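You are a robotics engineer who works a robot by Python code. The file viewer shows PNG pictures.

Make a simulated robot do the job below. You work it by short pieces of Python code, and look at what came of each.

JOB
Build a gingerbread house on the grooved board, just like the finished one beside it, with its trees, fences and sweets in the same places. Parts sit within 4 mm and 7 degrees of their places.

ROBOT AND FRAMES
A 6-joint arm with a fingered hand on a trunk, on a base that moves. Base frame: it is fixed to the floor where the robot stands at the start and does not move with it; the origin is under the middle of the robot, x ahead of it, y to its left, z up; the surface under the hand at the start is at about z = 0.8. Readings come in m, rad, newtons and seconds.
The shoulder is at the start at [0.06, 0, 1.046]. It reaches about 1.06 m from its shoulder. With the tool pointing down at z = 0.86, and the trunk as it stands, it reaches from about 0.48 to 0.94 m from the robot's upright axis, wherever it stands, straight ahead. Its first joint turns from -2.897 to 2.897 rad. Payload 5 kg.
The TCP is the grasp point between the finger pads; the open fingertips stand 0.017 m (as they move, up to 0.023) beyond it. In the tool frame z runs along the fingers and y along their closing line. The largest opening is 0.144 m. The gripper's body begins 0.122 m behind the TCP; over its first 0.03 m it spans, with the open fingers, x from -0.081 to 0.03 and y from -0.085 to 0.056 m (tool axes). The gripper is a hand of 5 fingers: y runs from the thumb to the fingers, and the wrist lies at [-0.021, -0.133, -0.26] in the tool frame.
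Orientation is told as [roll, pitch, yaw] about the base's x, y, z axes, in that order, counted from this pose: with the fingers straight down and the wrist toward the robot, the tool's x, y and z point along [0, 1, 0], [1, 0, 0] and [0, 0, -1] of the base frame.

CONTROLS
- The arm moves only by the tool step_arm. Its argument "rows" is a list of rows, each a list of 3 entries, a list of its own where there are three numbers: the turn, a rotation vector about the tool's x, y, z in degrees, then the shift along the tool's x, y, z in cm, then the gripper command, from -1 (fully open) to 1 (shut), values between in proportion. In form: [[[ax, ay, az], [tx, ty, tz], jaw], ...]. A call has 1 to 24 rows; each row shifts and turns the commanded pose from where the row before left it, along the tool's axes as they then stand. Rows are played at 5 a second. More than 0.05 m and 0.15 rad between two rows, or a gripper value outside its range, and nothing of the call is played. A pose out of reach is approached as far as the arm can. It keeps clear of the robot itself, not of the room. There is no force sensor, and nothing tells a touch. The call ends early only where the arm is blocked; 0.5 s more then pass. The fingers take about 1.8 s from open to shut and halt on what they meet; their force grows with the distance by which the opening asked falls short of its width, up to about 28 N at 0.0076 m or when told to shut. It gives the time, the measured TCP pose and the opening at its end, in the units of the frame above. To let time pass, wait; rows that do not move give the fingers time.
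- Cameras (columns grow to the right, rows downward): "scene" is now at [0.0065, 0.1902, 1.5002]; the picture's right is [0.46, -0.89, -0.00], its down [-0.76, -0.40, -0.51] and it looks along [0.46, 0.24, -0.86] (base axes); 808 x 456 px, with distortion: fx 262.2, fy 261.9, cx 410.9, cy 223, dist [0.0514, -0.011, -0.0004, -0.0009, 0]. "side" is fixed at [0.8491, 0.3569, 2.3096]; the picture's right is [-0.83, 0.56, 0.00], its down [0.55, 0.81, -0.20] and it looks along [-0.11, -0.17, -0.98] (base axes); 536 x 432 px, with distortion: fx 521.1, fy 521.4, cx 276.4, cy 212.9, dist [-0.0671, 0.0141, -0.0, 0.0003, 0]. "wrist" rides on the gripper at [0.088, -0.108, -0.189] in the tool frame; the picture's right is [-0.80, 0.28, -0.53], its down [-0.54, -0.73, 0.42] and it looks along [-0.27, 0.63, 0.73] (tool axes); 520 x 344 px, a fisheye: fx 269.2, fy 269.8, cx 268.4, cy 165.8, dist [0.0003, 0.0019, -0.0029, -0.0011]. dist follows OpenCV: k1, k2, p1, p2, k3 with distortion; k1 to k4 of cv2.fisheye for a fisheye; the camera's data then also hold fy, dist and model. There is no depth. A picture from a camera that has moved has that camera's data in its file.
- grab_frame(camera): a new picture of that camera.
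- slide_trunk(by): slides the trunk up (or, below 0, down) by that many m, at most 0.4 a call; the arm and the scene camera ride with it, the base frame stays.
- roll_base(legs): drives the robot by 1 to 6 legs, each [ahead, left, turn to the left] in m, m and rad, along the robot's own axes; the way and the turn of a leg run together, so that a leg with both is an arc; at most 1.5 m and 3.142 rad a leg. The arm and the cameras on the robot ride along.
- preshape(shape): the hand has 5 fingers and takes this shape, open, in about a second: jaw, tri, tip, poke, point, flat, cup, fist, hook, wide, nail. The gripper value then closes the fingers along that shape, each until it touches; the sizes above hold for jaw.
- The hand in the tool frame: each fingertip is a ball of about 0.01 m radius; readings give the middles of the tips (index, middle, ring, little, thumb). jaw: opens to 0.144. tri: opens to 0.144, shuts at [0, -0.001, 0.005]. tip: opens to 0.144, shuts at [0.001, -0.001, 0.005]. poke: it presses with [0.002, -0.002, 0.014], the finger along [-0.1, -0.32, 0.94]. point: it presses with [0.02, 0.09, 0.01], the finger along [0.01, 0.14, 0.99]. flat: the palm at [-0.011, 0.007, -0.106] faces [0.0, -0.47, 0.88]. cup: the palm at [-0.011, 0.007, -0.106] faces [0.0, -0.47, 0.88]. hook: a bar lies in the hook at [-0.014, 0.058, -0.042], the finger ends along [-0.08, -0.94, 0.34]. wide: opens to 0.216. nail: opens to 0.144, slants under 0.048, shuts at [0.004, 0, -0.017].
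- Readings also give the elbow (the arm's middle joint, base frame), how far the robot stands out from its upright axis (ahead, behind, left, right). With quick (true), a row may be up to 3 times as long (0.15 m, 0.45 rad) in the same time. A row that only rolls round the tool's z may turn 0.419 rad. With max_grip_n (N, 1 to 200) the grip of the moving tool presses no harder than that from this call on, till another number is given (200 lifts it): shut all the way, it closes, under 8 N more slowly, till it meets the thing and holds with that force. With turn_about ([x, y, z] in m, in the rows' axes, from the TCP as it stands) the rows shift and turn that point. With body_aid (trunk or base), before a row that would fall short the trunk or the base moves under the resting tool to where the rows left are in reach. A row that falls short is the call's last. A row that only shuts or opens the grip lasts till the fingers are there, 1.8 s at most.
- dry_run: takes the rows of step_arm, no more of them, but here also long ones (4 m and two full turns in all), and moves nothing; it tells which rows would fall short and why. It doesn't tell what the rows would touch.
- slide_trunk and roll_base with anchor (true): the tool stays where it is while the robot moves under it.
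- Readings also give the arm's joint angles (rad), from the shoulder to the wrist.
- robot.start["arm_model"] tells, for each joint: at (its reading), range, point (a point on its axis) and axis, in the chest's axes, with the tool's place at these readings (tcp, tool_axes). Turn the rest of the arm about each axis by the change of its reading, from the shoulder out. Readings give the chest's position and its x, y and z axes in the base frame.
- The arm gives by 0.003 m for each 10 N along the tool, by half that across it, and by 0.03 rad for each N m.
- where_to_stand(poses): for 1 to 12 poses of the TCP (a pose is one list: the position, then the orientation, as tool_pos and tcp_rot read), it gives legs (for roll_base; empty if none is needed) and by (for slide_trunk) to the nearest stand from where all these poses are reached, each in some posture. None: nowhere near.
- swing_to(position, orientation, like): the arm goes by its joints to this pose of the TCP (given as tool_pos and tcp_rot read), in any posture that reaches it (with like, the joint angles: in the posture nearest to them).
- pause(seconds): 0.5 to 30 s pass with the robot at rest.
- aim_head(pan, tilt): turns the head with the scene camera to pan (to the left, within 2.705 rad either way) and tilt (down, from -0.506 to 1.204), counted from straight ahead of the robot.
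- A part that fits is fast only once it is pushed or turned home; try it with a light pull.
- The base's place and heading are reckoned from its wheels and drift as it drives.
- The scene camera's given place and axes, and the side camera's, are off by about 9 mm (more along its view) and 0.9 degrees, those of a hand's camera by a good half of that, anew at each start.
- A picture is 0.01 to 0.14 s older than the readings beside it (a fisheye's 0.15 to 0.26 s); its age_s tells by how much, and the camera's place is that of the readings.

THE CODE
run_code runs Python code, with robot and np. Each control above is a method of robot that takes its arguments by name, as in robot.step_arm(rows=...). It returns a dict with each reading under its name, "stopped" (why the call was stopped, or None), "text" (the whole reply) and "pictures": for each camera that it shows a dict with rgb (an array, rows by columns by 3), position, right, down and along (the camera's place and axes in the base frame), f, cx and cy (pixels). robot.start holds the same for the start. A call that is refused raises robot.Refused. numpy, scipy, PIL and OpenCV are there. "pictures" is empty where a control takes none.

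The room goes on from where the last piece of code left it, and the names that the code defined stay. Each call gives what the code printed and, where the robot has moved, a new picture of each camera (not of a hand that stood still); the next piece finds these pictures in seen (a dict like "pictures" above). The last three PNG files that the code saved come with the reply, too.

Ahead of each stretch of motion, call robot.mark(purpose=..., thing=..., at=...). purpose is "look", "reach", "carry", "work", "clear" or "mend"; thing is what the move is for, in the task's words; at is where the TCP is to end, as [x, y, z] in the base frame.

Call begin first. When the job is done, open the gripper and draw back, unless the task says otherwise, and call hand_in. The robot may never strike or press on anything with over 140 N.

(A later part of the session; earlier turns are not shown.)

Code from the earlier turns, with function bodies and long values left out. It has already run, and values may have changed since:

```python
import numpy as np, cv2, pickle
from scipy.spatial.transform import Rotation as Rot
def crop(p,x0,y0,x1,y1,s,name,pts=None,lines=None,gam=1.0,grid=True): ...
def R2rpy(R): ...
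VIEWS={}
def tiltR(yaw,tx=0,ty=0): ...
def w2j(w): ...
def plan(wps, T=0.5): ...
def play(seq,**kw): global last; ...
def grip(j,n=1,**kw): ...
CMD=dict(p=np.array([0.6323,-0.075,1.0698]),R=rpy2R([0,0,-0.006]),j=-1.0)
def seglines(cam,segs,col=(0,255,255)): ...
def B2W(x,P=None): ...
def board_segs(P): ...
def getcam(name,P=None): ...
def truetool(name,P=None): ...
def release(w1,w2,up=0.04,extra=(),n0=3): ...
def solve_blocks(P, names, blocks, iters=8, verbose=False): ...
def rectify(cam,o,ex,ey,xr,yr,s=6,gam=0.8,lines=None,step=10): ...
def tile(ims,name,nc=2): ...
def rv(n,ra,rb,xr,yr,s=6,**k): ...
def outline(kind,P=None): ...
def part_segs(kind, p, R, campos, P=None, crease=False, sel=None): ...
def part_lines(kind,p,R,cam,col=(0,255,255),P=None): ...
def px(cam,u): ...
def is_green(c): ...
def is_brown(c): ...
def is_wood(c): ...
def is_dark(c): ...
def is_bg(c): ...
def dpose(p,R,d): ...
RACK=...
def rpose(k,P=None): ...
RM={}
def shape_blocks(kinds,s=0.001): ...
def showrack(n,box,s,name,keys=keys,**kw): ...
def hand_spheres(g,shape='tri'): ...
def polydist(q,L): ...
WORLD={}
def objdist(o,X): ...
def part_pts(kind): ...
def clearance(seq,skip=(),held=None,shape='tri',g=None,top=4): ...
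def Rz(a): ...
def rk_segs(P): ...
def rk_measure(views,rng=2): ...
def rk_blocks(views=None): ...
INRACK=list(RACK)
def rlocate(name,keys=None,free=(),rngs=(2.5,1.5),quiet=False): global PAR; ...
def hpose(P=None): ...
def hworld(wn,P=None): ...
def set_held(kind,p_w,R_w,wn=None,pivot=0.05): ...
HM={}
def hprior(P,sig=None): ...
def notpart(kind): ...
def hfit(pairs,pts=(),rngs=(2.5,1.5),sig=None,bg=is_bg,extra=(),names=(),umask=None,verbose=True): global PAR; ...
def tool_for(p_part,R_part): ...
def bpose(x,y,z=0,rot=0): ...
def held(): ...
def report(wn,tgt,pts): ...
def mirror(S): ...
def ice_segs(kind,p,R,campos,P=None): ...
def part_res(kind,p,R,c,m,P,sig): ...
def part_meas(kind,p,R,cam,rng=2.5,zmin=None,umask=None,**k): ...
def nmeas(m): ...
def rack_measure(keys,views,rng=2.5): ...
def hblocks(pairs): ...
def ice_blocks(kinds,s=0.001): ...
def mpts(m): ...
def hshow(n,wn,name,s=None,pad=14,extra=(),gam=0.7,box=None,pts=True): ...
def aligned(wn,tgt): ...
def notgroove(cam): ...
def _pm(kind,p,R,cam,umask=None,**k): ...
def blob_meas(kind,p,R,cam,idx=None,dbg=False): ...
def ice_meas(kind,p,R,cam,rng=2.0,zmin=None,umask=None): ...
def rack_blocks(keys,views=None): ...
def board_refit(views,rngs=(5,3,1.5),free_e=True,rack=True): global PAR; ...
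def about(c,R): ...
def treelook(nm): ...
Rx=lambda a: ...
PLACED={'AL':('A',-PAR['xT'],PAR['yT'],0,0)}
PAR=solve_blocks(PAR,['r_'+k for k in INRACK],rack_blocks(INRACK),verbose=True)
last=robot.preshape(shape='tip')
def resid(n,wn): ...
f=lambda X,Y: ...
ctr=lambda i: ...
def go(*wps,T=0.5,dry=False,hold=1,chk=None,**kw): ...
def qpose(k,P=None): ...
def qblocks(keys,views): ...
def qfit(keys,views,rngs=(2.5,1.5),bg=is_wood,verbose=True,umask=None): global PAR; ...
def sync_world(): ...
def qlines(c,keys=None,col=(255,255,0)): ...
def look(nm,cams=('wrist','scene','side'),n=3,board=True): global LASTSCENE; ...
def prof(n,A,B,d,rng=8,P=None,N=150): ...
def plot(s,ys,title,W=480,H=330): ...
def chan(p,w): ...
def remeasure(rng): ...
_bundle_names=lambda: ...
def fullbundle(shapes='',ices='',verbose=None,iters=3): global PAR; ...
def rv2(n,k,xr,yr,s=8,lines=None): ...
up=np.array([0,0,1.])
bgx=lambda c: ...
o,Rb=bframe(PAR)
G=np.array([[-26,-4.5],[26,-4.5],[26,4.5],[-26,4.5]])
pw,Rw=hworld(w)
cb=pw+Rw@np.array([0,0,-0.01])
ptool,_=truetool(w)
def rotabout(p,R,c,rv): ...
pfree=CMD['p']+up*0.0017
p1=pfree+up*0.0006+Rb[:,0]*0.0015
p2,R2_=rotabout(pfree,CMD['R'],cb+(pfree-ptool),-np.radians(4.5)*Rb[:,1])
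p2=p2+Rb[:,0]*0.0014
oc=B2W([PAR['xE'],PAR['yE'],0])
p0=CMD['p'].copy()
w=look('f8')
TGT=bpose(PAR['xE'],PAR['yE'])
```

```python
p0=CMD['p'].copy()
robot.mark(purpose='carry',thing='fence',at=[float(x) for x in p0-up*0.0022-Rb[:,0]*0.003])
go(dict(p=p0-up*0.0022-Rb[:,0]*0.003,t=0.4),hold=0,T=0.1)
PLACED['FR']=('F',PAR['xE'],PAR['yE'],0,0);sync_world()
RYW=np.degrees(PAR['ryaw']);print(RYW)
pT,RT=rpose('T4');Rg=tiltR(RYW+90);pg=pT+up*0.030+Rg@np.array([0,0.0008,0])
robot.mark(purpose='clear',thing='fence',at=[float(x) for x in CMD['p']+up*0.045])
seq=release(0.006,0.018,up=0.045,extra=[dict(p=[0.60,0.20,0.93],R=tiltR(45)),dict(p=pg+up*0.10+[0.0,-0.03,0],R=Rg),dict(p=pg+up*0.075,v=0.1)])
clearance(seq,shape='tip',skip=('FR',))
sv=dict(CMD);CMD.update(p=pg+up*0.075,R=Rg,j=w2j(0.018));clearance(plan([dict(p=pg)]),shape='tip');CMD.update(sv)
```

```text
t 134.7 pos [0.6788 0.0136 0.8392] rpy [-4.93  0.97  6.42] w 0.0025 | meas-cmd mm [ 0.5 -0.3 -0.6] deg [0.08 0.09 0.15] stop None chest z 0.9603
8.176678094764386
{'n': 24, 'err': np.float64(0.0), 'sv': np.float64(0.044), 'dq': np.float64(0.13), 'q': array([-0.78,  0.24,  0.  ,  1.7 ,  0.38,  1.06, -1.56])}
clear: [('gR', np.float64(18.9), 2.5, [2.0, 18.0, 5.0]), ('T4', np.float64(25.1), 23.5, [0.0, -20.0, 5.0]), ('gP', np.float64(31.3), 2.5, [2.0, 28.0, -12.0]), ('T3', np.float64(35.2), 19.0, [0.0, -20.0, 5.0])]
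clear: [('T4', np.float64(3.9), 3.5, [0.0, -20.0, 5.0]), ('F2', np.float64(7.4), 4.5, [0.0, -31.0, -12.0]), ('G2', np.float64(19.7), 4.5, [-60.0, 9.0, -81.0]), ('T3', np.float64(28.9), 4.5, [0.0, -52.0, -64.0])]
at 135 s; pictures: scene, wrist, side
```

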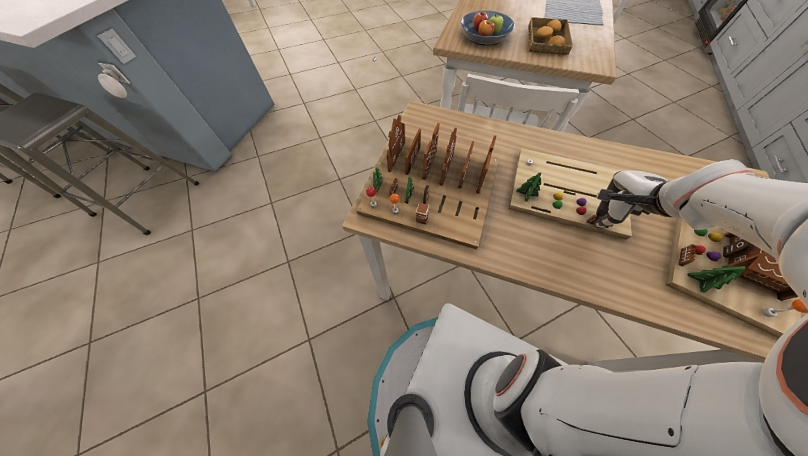

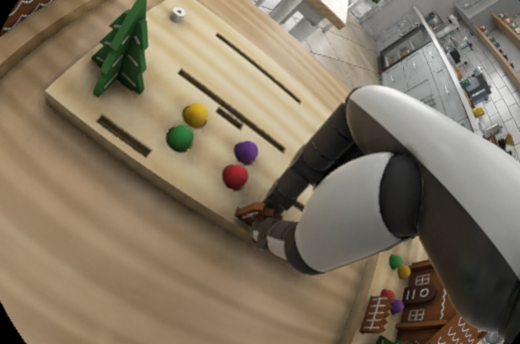

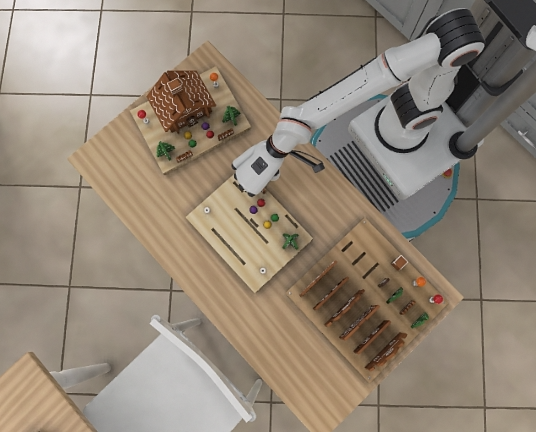

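```python
play(release(0.006,0.018,up=0.04))
w=look('f9')
qfit(['FR'],[w,'f9_scene'])
c=getcam(w);crop(c,170,170,330,300,7,'a.png',lines=qlines(c,['FR'])+seglines(c,board_segs(PAR),(0,255,0)),gam=0.7)
c=getcam('f9_scene');crop(c,560,180,650,245,12,'b.png',lines=qlines(c,['FR']),gam=0.7)
```

```text
{'n': 8, 'err': np.float64(0.0), 'sv': np.float64(0.044), 'dq': np.float64(0.04), 'q': array([ 0.27, -0.14,  0.  ,  2.24,  0.23,  0.52, -0.83])}
t 137.5 pos [0.6772 0.0146 0.8807] rpy [-4.93  0.97  6.42] w 0.0192 | meas-cmd mm [-1.1  0.7  0.9] deg [0.08 0.09 0.15] stop None chest z 0.9603
board [762.1  94.1] 7.94 sd [array([0.11]), array([0.14]), array([0.98])] {'f9_wrist': (775, np.float64(0.09)), 'f9_scene': (159, np.float64(0.11)), 'f9_side': (369, np.float64(0.09))}
true-cmd [-1.4  0.9 -0.9] [ 0.02 -0.    0.16]
FR [ 0.4 -0.2 -0. ] [0.4 0.  0.1] sd [0.3 0.5 0.4] [1.  0.2 0.6] {'f9_wrist': 32, 'f9_scene': 9}
at 138 s; pictures: scene, wrist, side, a.png, b.png
```

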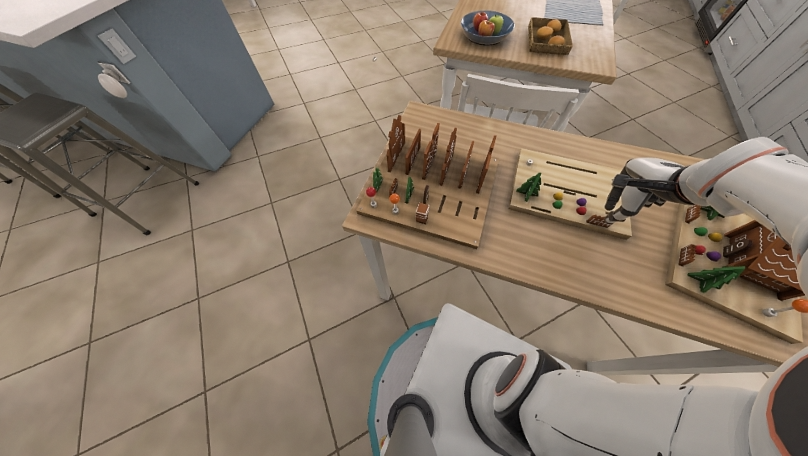

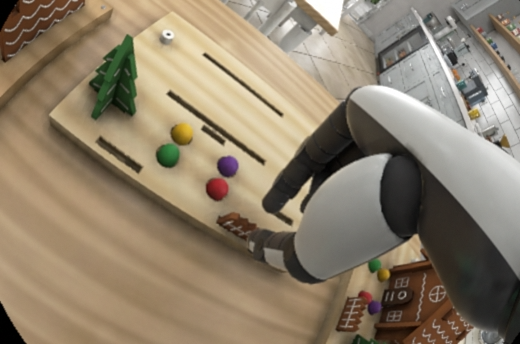

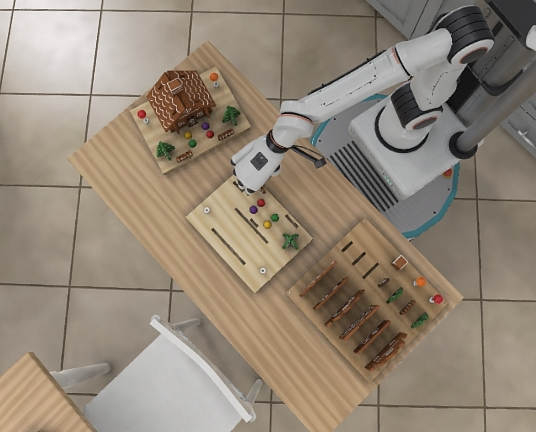

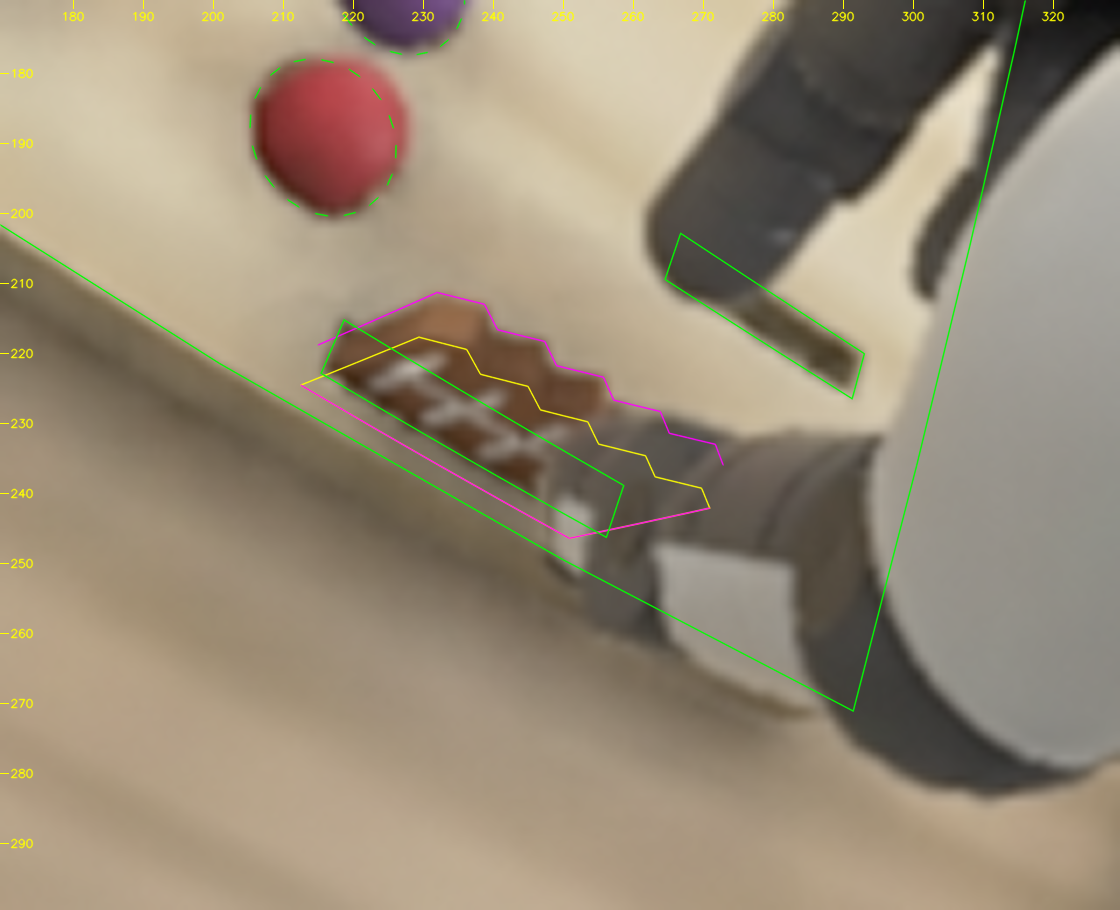

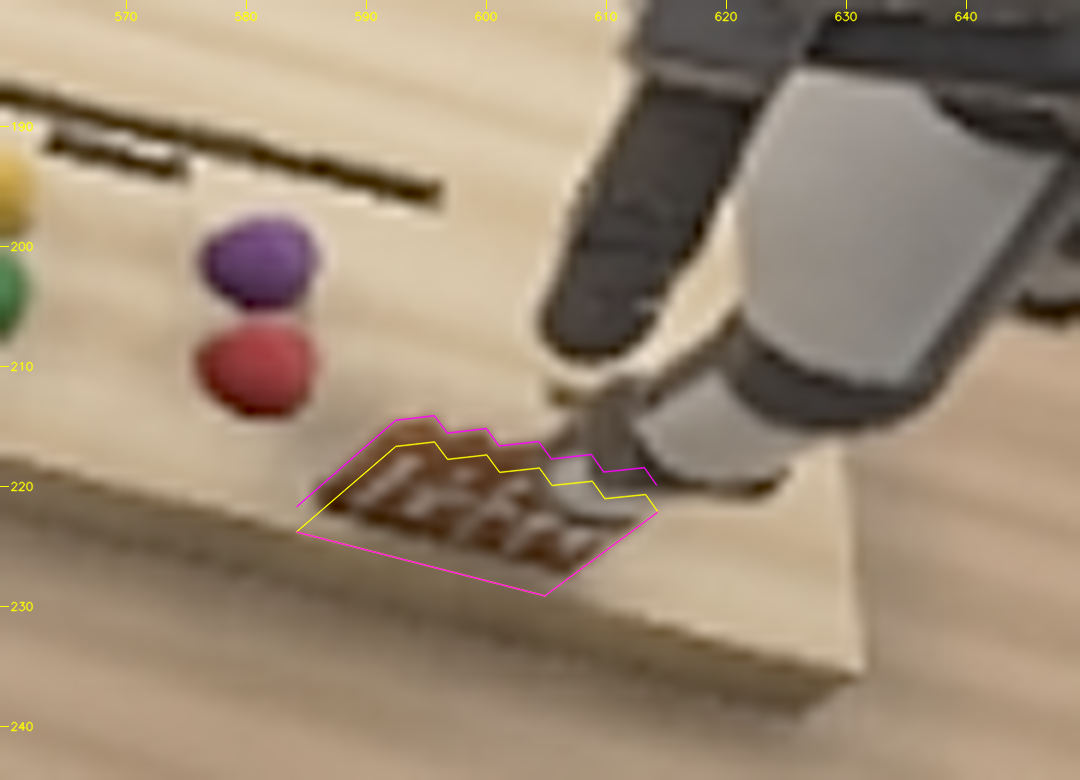

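```python
pT,RT=rpose('T4');Rg=tiltR(RYW+90);pg=pT+up*0.030+Rg@np.array([0,0.0008,0])
robot.mark(purpose='reach',thing='tree (lower half)',at=[float(x) for x in pg])
go(dict(p=[0.60,0.20,0.935],R=tiltR(45)),dict(p=pg+up*0.10+[0.0,-0.03,0],R=Rg),dict(p=pg+up*0.06,v=0.1),hold=2,chk=dict(shape='tip'))
w=look('t0',board=False)
rack_measure(['T4','F2','T3'],[w,'t0_scene'],rng=2.5)
def rfit(keys,views):
    global PAR
    for rng in (2.5,1.5):
        rack_measure(keys,views,rng);PAR=solve_blocks(PAR,['r_'+k for k in keys],rack_blocks(keys,views))
    for k in keys: print(k,(PAR['r_'+k][:3]*1000).round(1),np.degrees(PAR['r_'+k][3:]).round(1),'sd',solve_blocks.sd['r_'+k][:3].round(1),{n:nmeas(m) for (kk,n),m in RM.items() if kk==k and n in views})
    sync_world()
print({k:(PAR['r_'+k][:3]*1000).round(1) for k in INRACK})
rfit(['T4'],[w])
c=getcam(w);crop(c,130,100,400,320,4,'a.png',lines=sum([part_lines(RACK[k][0],*rpose(k),c) for k in ('T4','F2','T3')],[]),gam=0.8)
```

```text
clear: [('T4', np.float64(12.9), 18.5, [0.0, -20.0, 5.0]), ('FR', np.float64(19.3), 0.0, [2.0, 18.0, 5.0]), ('T3', np.float64(36.3), 13.5, [0.0, -20.0, 5.0]), ('gR', np.float64(38.1), 1.0, [2.0, 18.0, 5.0])]
t 142.9 pos [0.5279 0.59   0.9105] rpy [ 0.29  0.06 98.15] w 0.0192 | meas-cmd mm [-1.3 -0.8  1.1] deg [-0.1   0.28 -0.03] stop None chest z 0.9623
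true-cmd [-1.6 -0.2 -0.7] [-0.06  0.38  0.1 ]
{'Dr': array([-0.4,  0.1,  0.1]), 'T3': array([-0.5,  0.2,  0.2]), 'F2': array([-0.5, -0.9, -0.2]), 'T4': array([-0.6,  0.5, -0. ]), 'R1': array([-0.6, -0.4,  0.5]), 'S1': array([-0.7, -0.1,  0.3]), 'G1': array([-0.6,  0.5,  1.5]), 'R2': array([-0.7,  0.5,  0.1]), 'S2': array([-1. , -0.2,  0. ]), 'G2': array([-0.3,  1.7,  0.3])}
T4 [-0.9 -0.  -0.1] [ 0.2 -0.   0. ] sd [0.2 0.3 0.4] {'t0_wrist': 42}
at 143 s; pictures: scene, wrist, side, a.png
```

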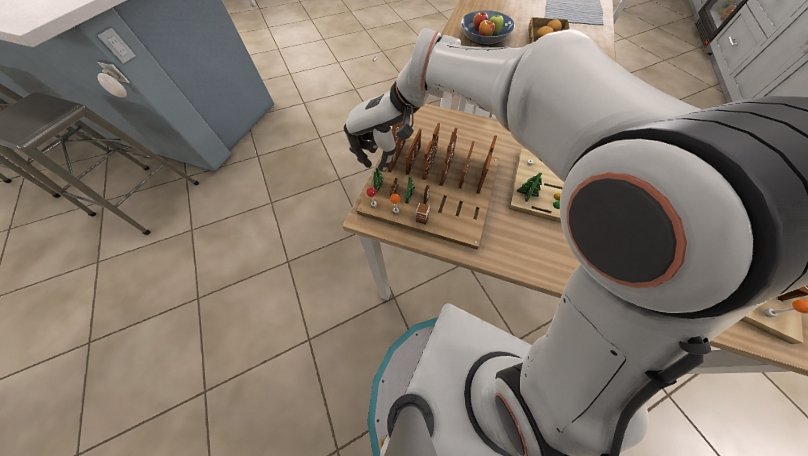

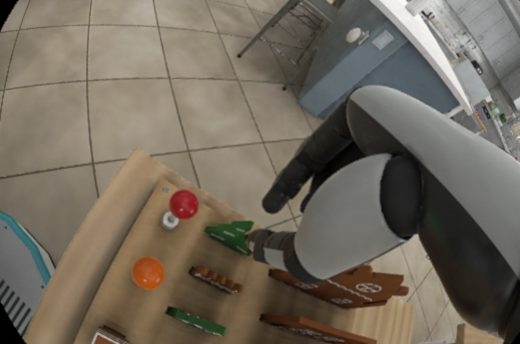

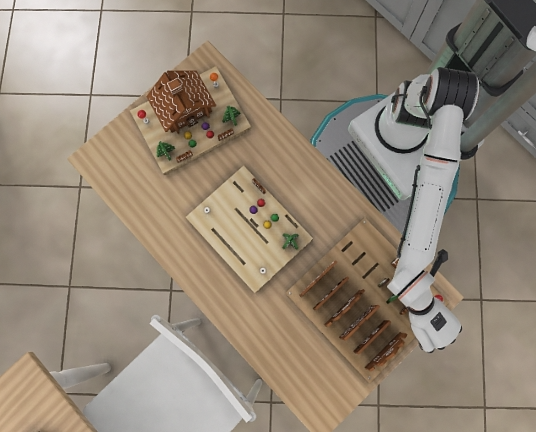

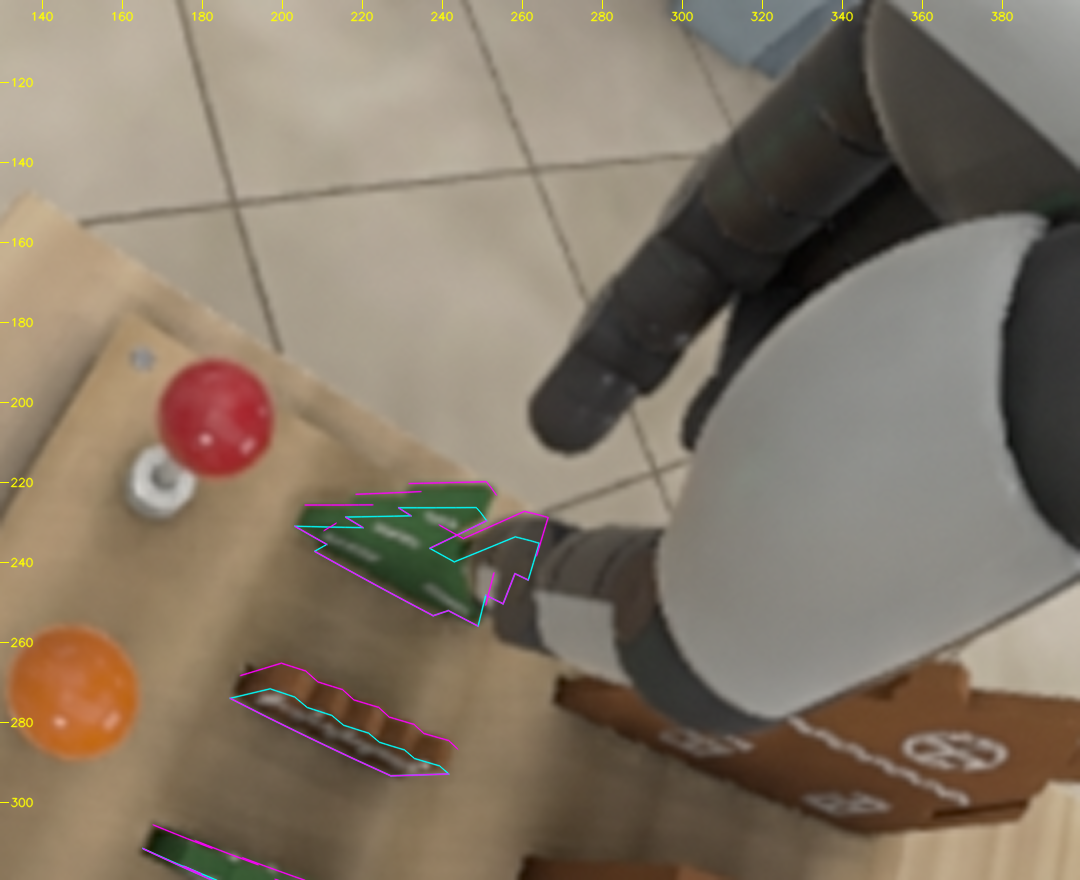

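```python
def off(w):
    p,R=truetool(w);return p-VIEWS[w]['cmd']['p']
pT,RT=rpose('T4');pg=pT+up*0.029+Rg@np.array([0.0005,0.0010,0])-off(w)*[1,1,0]
go(dict(p=pg+up*0.035,v=0.12),dict(p=pg,v=0.07),chk=dict(shape='tip',skip=('T4',)),hold=0)
r=grip(1.0,max_grip_n=6);print(r['fingertips'])
w=look('t1',cams=('wrist',),board=False)
set_held('A',*rpose('T4'),wn=w,pivot=0.024);print(hpose()[0])
hfit([(w,w)],sig=np.array([.001,.001,.0003,.04,.02,.04]))
hshow(w,w,'a.png',pad=25)
```

```text
clear: [('F2', np.float64(6.6), 6.5, [0.0, -31.0, -12.0]), ('G2', np.float64(18.6), 6.5, [-58.0, 5.0, -70.0]), ('T3', np.float64(28.2), 6.5, [0.0, -52.0, -64.0]), ('lolR', np.float64(45.1), 2.0, [0.0, -20.0, 5.0])]
t 144.7 pos [0.5278 0.5902 0.8485] rpy [ 0.06  0.06 98.26] w 0.0192 | meas-cmd mm [-2.3 -0.4  0.1] deg [-0.06  0.05  0.09] stop None chest z 0.9623
t 146.4 pos [0.5277 0.5905 0.8487] rpy [ 0.06  0.06 98.26] w 0.0055 | meas-cmd mm [-2.4 -0.1  0.3] deg [-0.06  0.05  0.09] stop None chest z 0.9623
[[0.0023, 0.0077, 0.0047], [-0.0113, -0.0049, -0.0756], [-0.0347, -0.0102, -0.0851], [-0.0512, -0.0101, -0.0936], [-0.0004, -0.0146, 0.004]]
true-cmd [-1.6  0.1  0.7] [0.01 0.11 0.08]
[-0.0004 -0.0014  0.0297]
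h [-0.4 -0.8 -0.1] [ 1.  -1.6 -0.7] sd [0.8 0.8 0.3] [0.9 0.8 0.7] {'t1_wrist': (39, np.float64(0.14))}
at 146 s; pictures: scene, wrist, side, a.png
```

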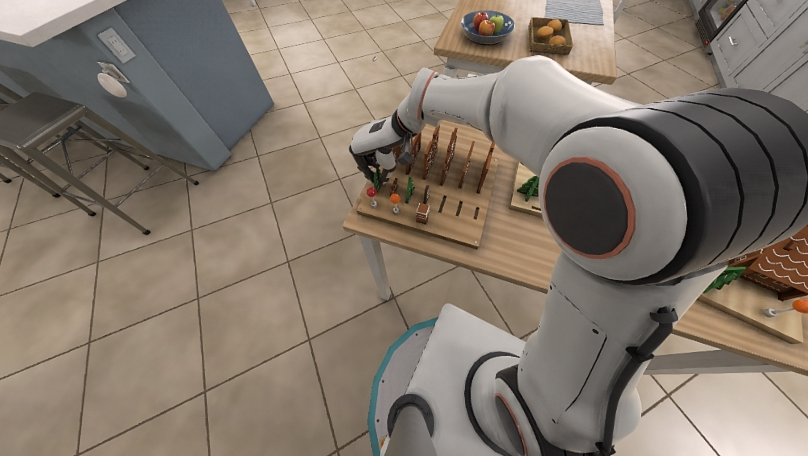

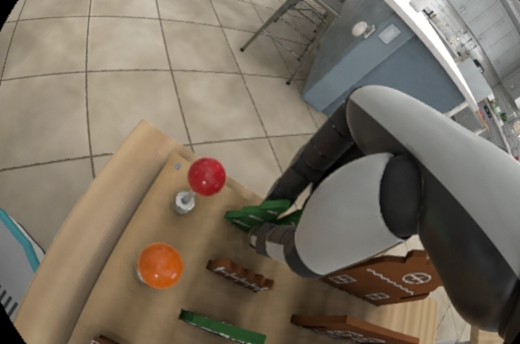

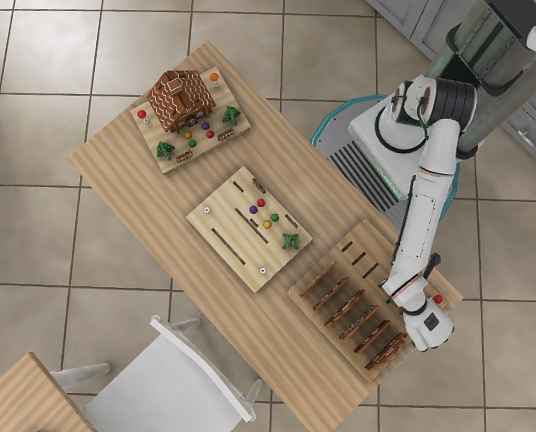

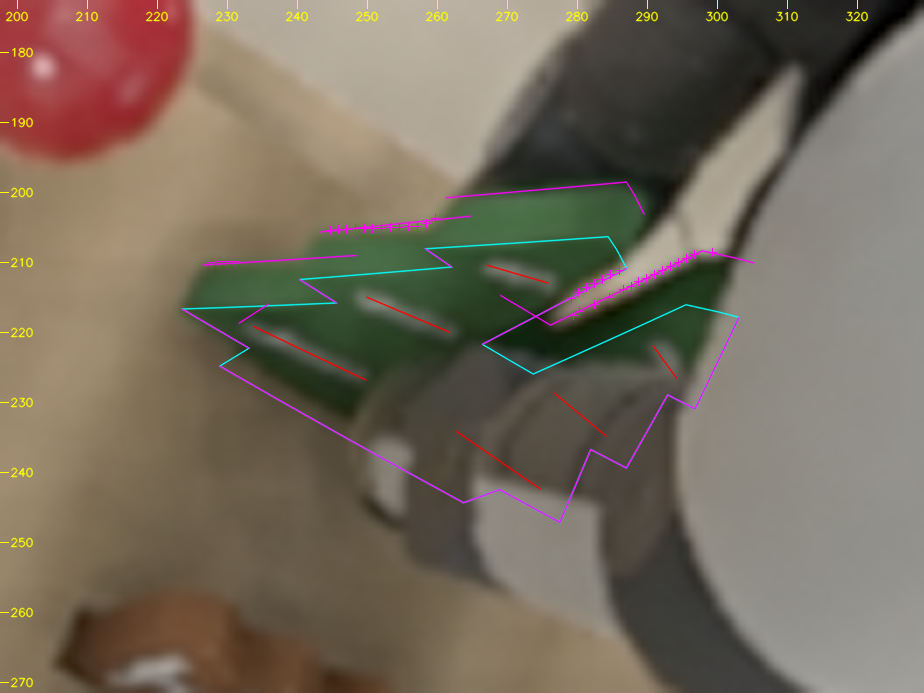

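```python
INRACK.remove('T4');del WORLD['T4']
def Ry(a): return Rot.from_euler('y',a,degrees=True).as_matrix()
def tilted(TGT,ang,dx,dz,zb=-0.010,dy=0):
    p,R=TGT;cb=p+R@np.array([dx,dy,zb+dz]);R2=R@Ry(ang);return cb-R2@np.array([0,0,zb]),R2
TGT=bpose(PAR['xT'],PAR['yT']);print(PAR['tl'])
ph,Rh=tool_for(*tilted(TGT,3,-0.001,0.016));print(np.degrees(R2rpy(Rh)))
p0=CMD['p'].copy()
wps=[dict(p=p0+up*0.016,v=0.05),dict(p=p0+up*0.075,v=0.15),dict(p=p0+up*0.11+[0.01,-0.08,0]),dict(p=[0.61,0.20,0.955],R=tiltR(50)),dict(p=ph+up*0.06,R=Rh),dict(p=ph,v=0.08)]
seq=go(*wps,dry=True,chk=dict(shape='tip',held=held(),top=6))
```

```text
0.02090009098582218
[4.6922 1.0913 8.7263]
clear: [('F2', np.float64(11.5), 0.0, [0.0, -26.0, -12.0]), ('T3', np.float64(16.6), 6.5, 'part'), ('G2', np.float64(18.9), 0.0, [-60.0, 9.0, -81.0]), ('lolR', np.float64(24.1), 4.0, 'part'), ('FR', np.float64(25.5), 24.5, [0.0, -18.0, -1.0]), ('R1', np.float64(25.6), 10.5, 'part')]
{'n': 25, 'err': np.float64(0.0), 'sv': np.float64(0.082), 'dq': np.float64(0.1), 'q': array([ 0.42,  0.12,  0.  ,  2.  ,  0.52,  0.72, -1.24])}
at 146 s; pictures: none, as the robot has not moved
```

```python
robot.mark(purpose='carry',thing='tree (lower half)',at=[float(x) for x in tool_for(*TGT)[0]])
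go(*wps,hold=2,chk=dict(shape='tip',held=held()))
w=look('t2')
hfit([(w,w)],sig=np.array([.001,.001,.0005,.06,.05,.06]));resid(w,w)
TGT=bpose(PAR['xT'],PAR['yT']);PA=[(-20,0,-10),(20,0,-10),(0,0,60)];report(w,TGT,PA)
c=getcam(w);hshow(w,w,'a.png',pad=20,extra=seglines(c,board_segs(PAR),(0,255,0)))
hshow('t2_scene',w,'b.png',pad=15,extra=seglines(getcam('t2_scene'),board_segs(PAR),(0,255,0)),pts=False);print(last['fingertips'])
```

```text
clear: [('F2', np.float64(11.5), 0.0, [0.0, -26.0, -12.0]), ('T3', np.float64(16.6), 6.5, 'part'), ('G2', np.float64(18.9), 0.0, [-60.0, 9.0, -81.0]), ('lolR', np.float64(24.1), 4.0, 'part')]
t 152.6 pos [ 0.7288 -0.024   0.8669] rpy [4.81 1.32 9.11] w 0.0032 | meas-cmd mm [-1.8  0.8  1.6] deg [0.08 0.24 0.38] stop None chest z 0.9609
board [762.1  94.1] 7.9 sd [array([0.11]), array([0.17]), array([0.8])] {'t2_wrist': (839, np.float64(0.1)), 't2_scene': (172, np.float64(0.12)), 't2_side': (354, np.float64(0.08))}
true-cmd [-1.4  0.8  2.2] [-0.02  0.23  0.32]
h [-0.2  0.4  0. ] [-0.8 -1.8  1.5] sd [1.  1.1 0.5] [1.6 1.4 0.9] {'t2_wrist': (36, np.float64(0.28))}
{9: (16, 0.09), 11: (5, 0.12), 14: (1, -1.03), 16: (5, -0.1), 18: (9, 0.19)}
offsets [[-1.5, -2.1, 19.3], [-1.6, -0.3, 17.3], [1.8, 1.2, 18.2]] rot [-1.9  2.8  2.6]
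[[0.0023, 0.0077, 0.0047], [-0.0127, -0.0031, -0.0842], [-0.0354, -0.0065, -0.0938], [-0.0522, -0.0081, -0.0995], [0.0008, -0.0153, 0.0031]]
at 153 s; pictures: scene, wrist, side, a.png, b.png
```

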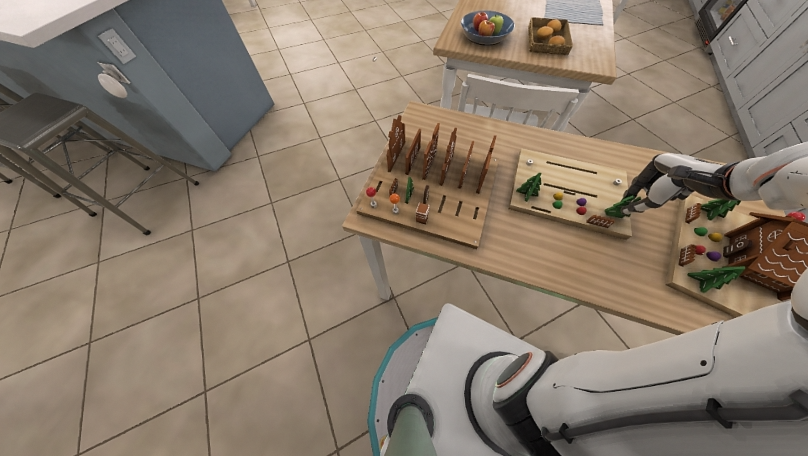

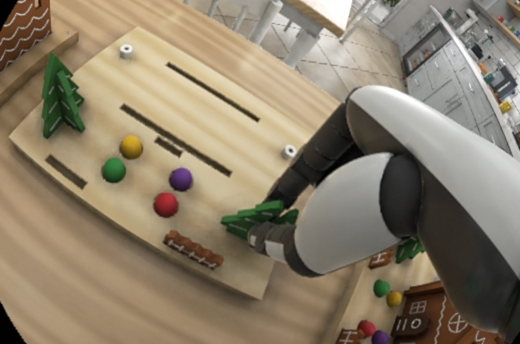

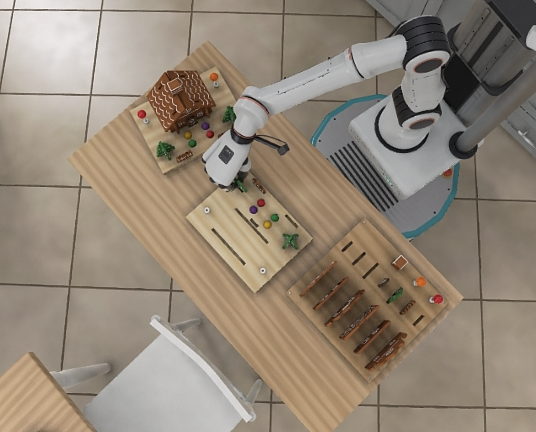

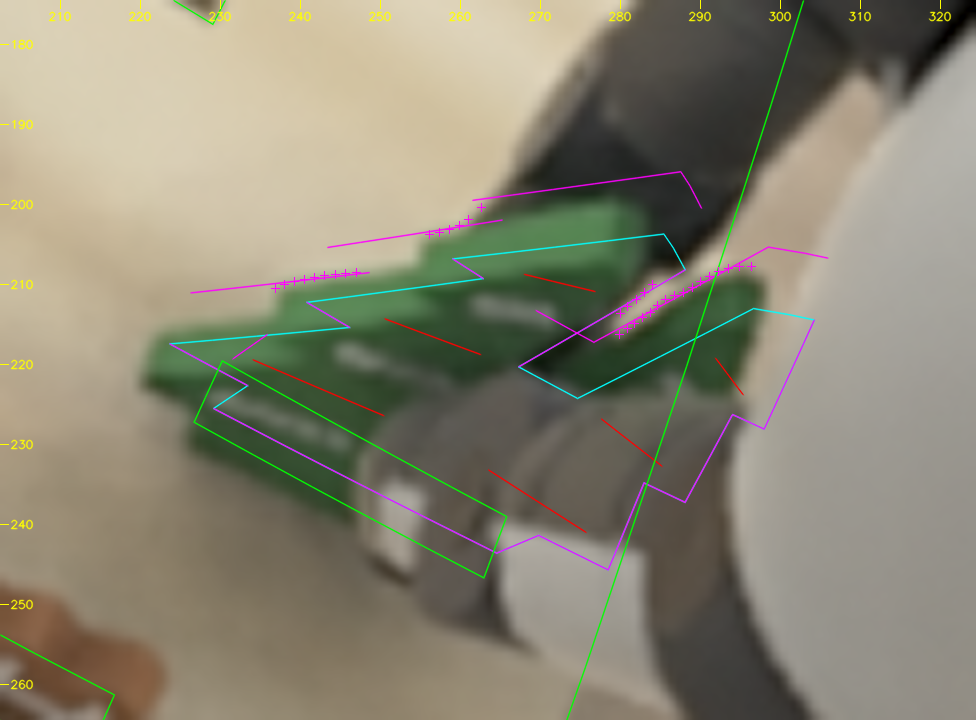

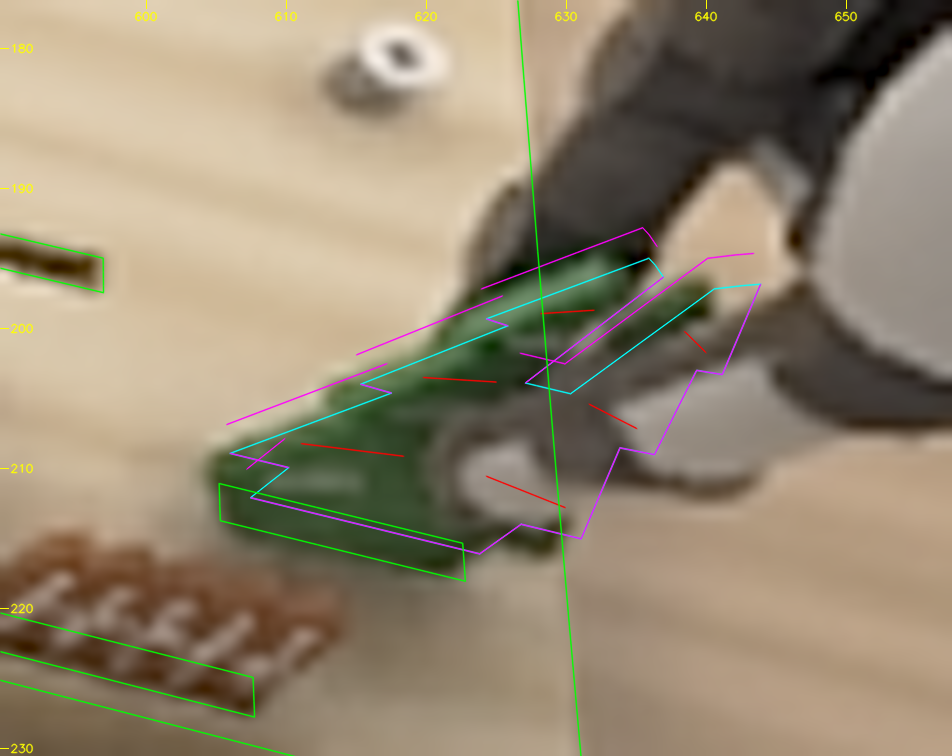

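```python
def hsearch(w,starts,sig,pairs=None,rngs=(3,2,1.5),bg=is_bg):
    best=None;pairs=pairs or [(w,w)]
    for s in starts:
        PAR['h']=np.array(s,float);hfit(pairs,sig=sig,rngs=rngs,verbose=False,bg=bg)
        r=np.concatenate([b[1](PAR) for b in hblocks(pairs)]);sc=np.exp(-(r*0.5/0.35)**2).sum()
        print(np.round(sc,1),len(r),(1000*hprior(PAR,np.ones(6))[:3]).round(1),np.degrees(PAR['h'][3:]).round(1))
        if best is None or sc>best[0]: best=(sc,PAR['h'].copy(),dict(HM))
    PAR['h']=best[1];HM.update(best[2])
SG=np.array([.003,.001,.01,.12,.1,.08])
hsearch(w,[[0,0,-z*1e-3,np.radians(a),0,0] for z in (5,8,11) for a in (0,-4)],SG)
hfit([(w,w)],sig=SG,rngs=(1.5,));resid(w,w);report(w,TGT,PA)
hshow(w,w,'a.png',pad=20,extra=seglines(c,board_segs(PAR),(0,255,0)))
hshow('t2_scene',w,'b.png',pad=15,extra=seglines(getcam('t2_scene'),board_segs(PAR),(0,255,0)),pts=False)
hp,hR=hpose();print([ (1000*hR.T@(np.array(last['fingertips'][i])-hp)).round(1) for i in (0,4)])
```

```text
19.8 38 [-0.1 -0.1  3.4] [ 6.8 -9.1  1.1]
24.0 41 [-0.3  0.2 -5.5] [ 0.7 -4.2 -4.5]
38.8 58 [  0.   -0.4 -10.1] [-4.2 -0.1  2.5]
18.7 31 [-0.3  0.2 -5.2] [ 0.6 -3.9 -3.9]
40.0 59 [ -0.   -0.4 -10. ] [-4.2 -0.1  2.5]
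40.7 60 [ -0.   -0.3 -10.1] [-4.2  0.1  2.8]
h [ -0.   -0.4 -10. ] [-4.2 -0.1  2.5] sd [0.5 0.6 1.6] [0.8 0.9 0.9] {'t2_wrist': (59, np.float64(0.16))}
{6: (6, -0.08), 8: (2, 0.77), 9: (11, -0.08), 11: (1, 0.54), 14: (5, 0.37), 16: (14, -0.16), 18: (13, 0.12), 19: (4, 0.19), 21: (3, -0.06)}
offsets [[-3.0, -5.5, 10.1], [-3.2, -3.0, 6.8], [2.2, 2.3, 7.9]] rot [-5.3  4.5  3.7]
[array([-2.3,  8.8, 35.6]), array([ -1.8, -14.3,  35.6])]
at 153 s; pictures: a.png, b.png
```

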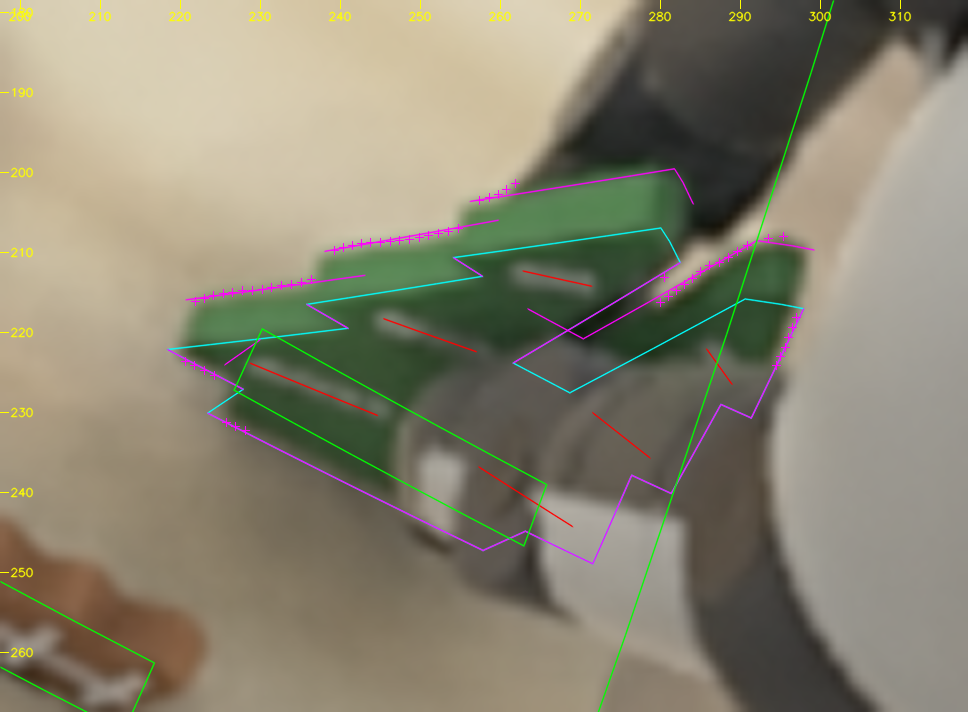

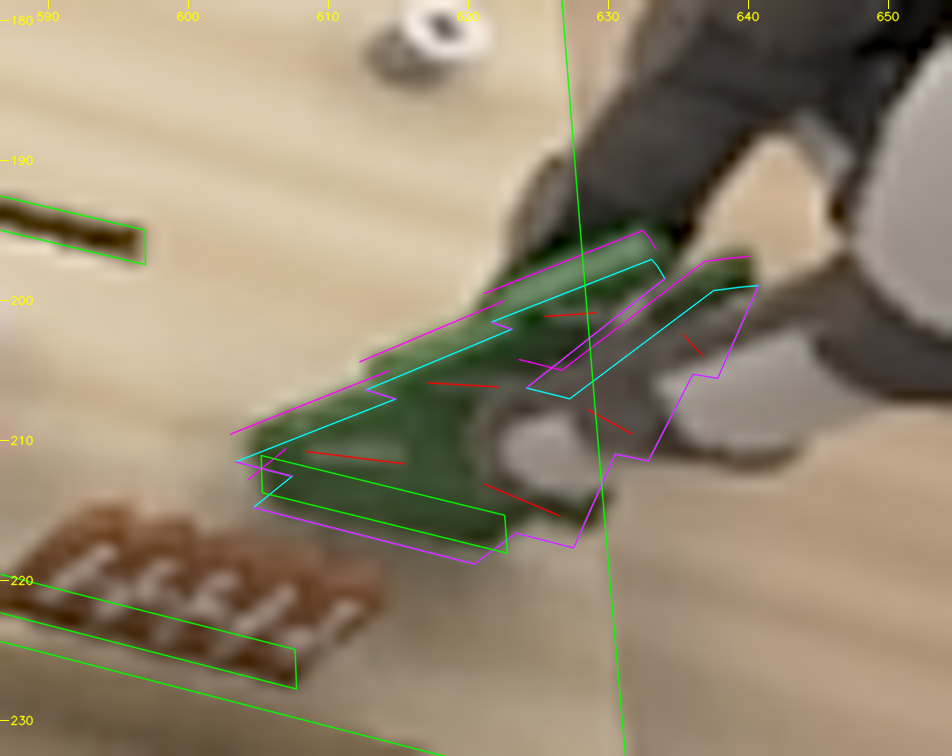

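```python
w=look('t2b',n=6)
prs=[(w,w),('t2b_scene',w)]
hsearch(w,[[0,0,-z*1e-3,np.radians(a),0,0] for z in (7,9) for a in (-2,-5)],SG,pairs=prs)
hfit(prs,sig=SG,rngs=(1.5,));resid(w,w);resid('t2b_scene',w);report(w,TGT,PA)
hshow(w,w,'a.png',pad=20,extra=seglines(getcam(w),board_segs(PAR),(0,255,0)))
hshow('t2b_scene',w,'b.png',pad=8,extra=seglines(getcam('t2b_scene'),board_segs(PAR),(0,255,0)),pts=True)
hp,hR=hpose();print([ (1000*hR.T@(np.array(last['fingertips'][i])-hp)).round(1) for i in (0,4)])
crop(getcam(w),210,185,310,260,10,'c.png',gam=0.6)
```

```text
board [762.1  94.1] 7.9 sd [array([0.11]), array([0.17]), array([0.81])] {'t2b_wrist': (824, np.float64(0.1)), 't2b_scene': (172, np.float64(0.11)), 't2b_side': (354, np.float64(0.08))}
true-cmd [-1.4  0.8  2.2] [-0.01  0.23  0.32]
53.5 79 [-0.4 -0.7 -9.3] [-3.8 -0.1  3. ]
27.5 57 [ 0.1  0.4 -6.1] [ 0.2 -4.3 -5.2]
53.4 79 [-0.4 -0.7 -9.4] [-3.8 -0.1  2.9]
53.2 80 [-0.3 -0.7 -9.3] [-3.9 -0.2  2.9]
h [-0.4 -0.7 -9.3] [-3.8 -0.2  3. ] sd [0.5 0.6 1.4] [0.8 0.8 0.8] {'t2b_wrist': (59, np.float64(0.15)), 't2b_scene': (20, np.float64(0.11))}
{6: (6, -0.13), 8: (2, 0.76), 9: (11, -0.11), 11: (2, 0.4), 14: (5, 0.36), 16: (14, -0.21), 18: (13, 0.09), 19: (4, 0.15), 21: (2, -0.08)}
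{6: (1, -1.19), 8: (1, 0.46), 11: (1, -0.41), 16: (7, 0.06), 18: (9, 0.12), 21: (1, -0.42)}
offsets [[-3.2, -5.7, 10.7], [-3.5, -3.0, 7.5], [1.8, 1.8, 8.7]] rot [-4.9  4.4  4.1]
[array([-1.8,  9.2, 34.9]), array([ -1.5, -13.9,  35. ])]
at 153 s; pictures: a.png, b.png, c.png
```

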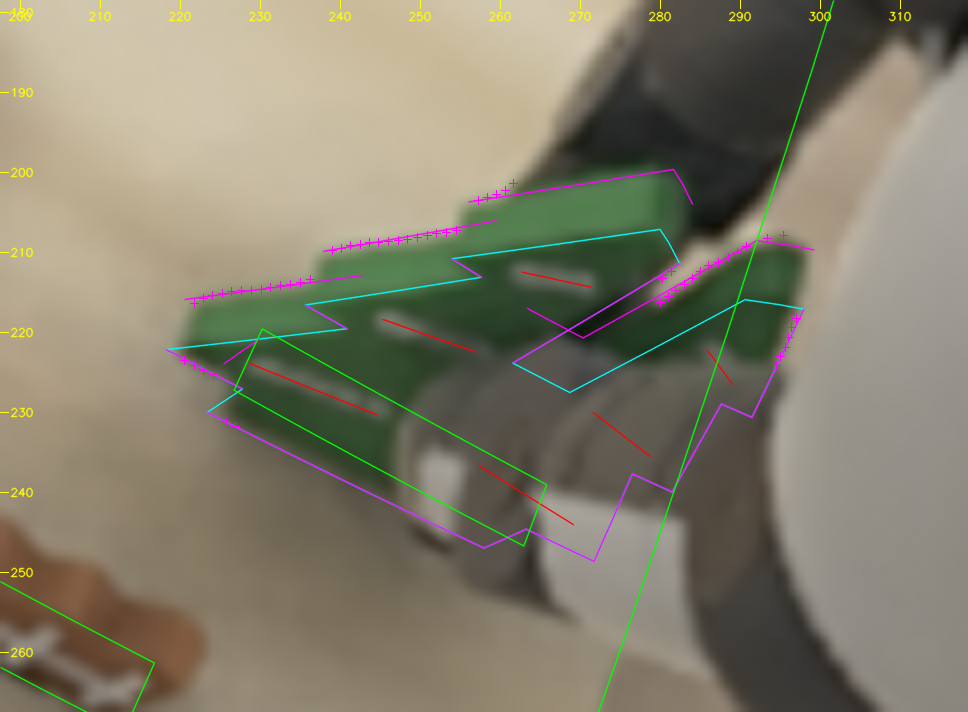

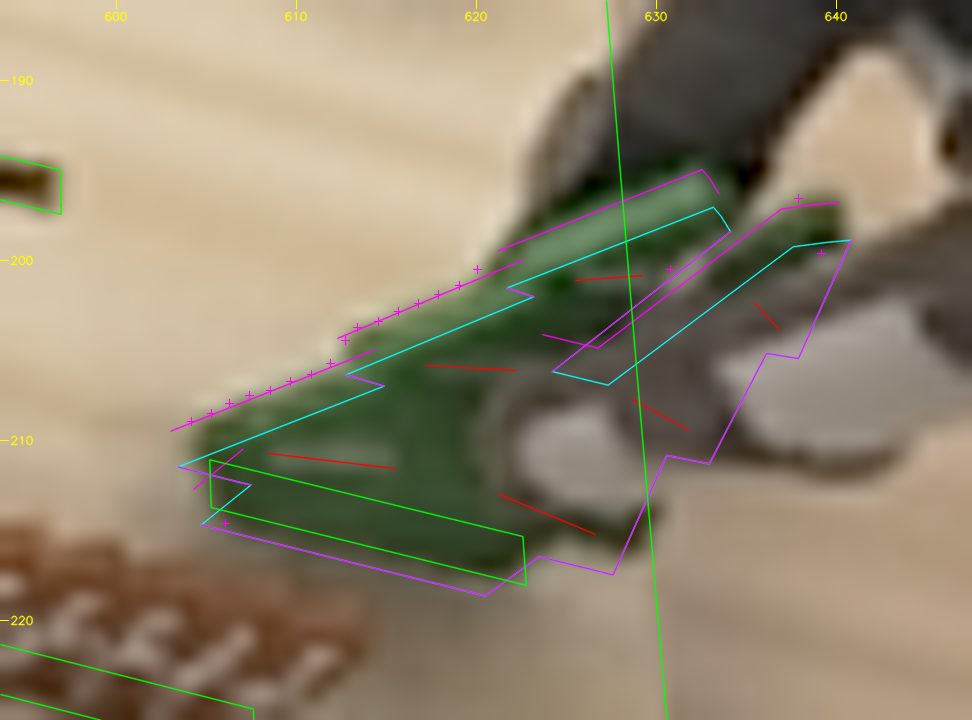

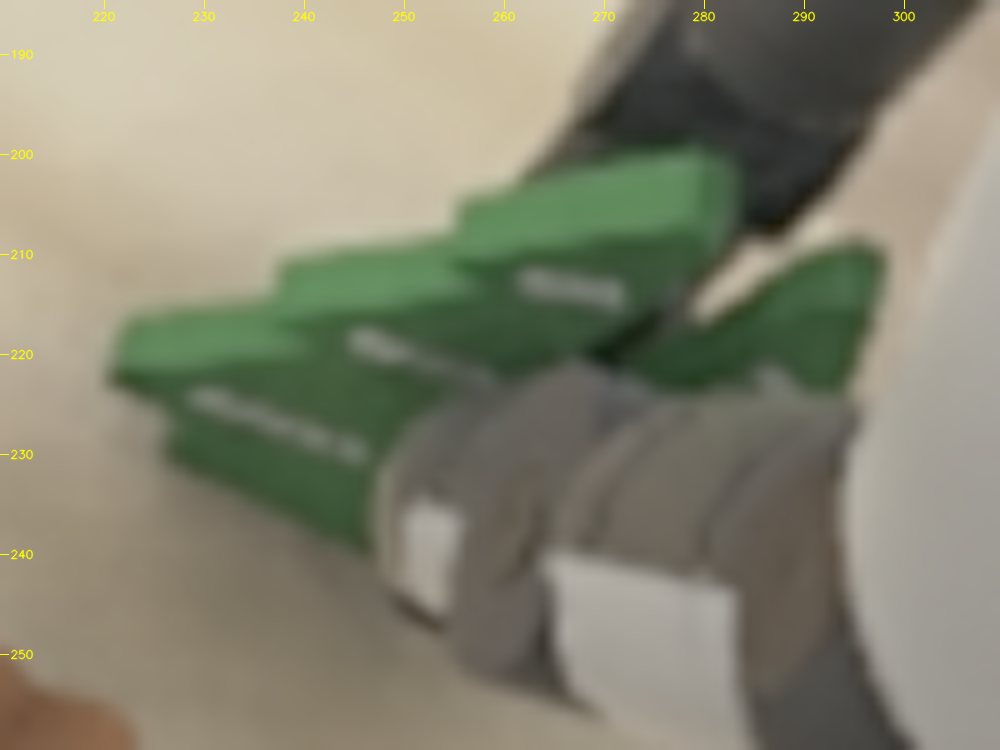

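```python
pa,Ra=aligned(w,tilted(TGT,3,-0.001,0.0135));pa=pa+up*0.001;print((pa-CMD['p'])*1000,np.degrees(R2rpy(Ra)))
go(dict(p=CMD['p']+up*0.006,t=0.25),dict(p=pa,R=Ra,t=0.5),hold=2,T=0.2,chk=dict(shape='tip',held=held()))
w=look('t3',n=5);prs=[(w,w),('t3_scene',w)]
hfit(prs,sig=SG,rngs=(3,2,1.5));resid(w,w);TGT=bpose(PAR['xT'],PAR['yT']);report(w,TGT,PA)
hshow(w,w,'a.png',pad=20,extra=seglines(getcam(w),board_segs(PAR),(0,255,0)))
hshow('t3_scene',w,'b.png',pad=8,extra=seglines(getcam('t3_scene'),board_segs(PAR),(0,255,0)),pts=True)
hp,hR=hpose();print([ (1000*hR.T@(np.array(last['fingertips'][i])-hp)).round(1) for i in (0,4)])
crop(getcam(w),210,185,310,260,10,'c.png',gam=0.6)
```

```text
[ 0.2149 -1.3546  5.7062] [ 3.3768 -3.7179  4.494 ]
clear: [('FR', np.float64(26.1), 0.0, [0.0, -14.0, 5.0]), ('gR', np.float64(38.0), 0.0, 'part'), ('gP', np.float64(39.7), 0.0, 'part'), ('sR', np.float64(82.4), 0.0, [2.0, 27.0, -17.0])]
t 154.7 pos [ 0.7303 -0.025   0.871 ] rpy [ 3.5  -3.72  4.7 ] w 0.004 | meas-cmd mm [-0.5  1.1 -0. ] deg [0.12 0.   0.21] stop None chest z 0.9609
board [762.1  94.2] 7.92 sd [array([0.11]), array([0.16]), array([0.75])] {'t3_wrist': (829, np.float64(0.1)), 't3_scene': (178, np.float64(0.11)), 't3_side': (356, np.float64(0.09))}
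true-cmd [-0.7  0.5  0.7] [0.05 0.02 0.19]
h [-0.4 -1.  -9.3] [-3.5  0.4  2.9] sd [0.6 0.7 1.7] [1.2 1.2 0.8] {'t3_wrist': (55, np.float64(0.16)), 't3_scene': (21, np.float64(0.33))}
{6: (5, -0.04), 8: (2, 0.75), 9: (12, -0.04), 11: (3, -0.06), 14: (3, 0.03), 16: (15, -0.17), 18: (13, 0.1), 19: (2, 0.21)}
offsets [[-0.9, 0.8, 14.3], [-1.0, 0.7, 11.7], [3.5, 0.0, 12.9]] rot [ 0.6  3.6 -0.2]
[array([-1.8, 10.4, 34.4]), array([ -0.9, -13.1,  33.8])]
at 155 s; pictures: scene, wrist, side, a.png, b.png, c.png
```

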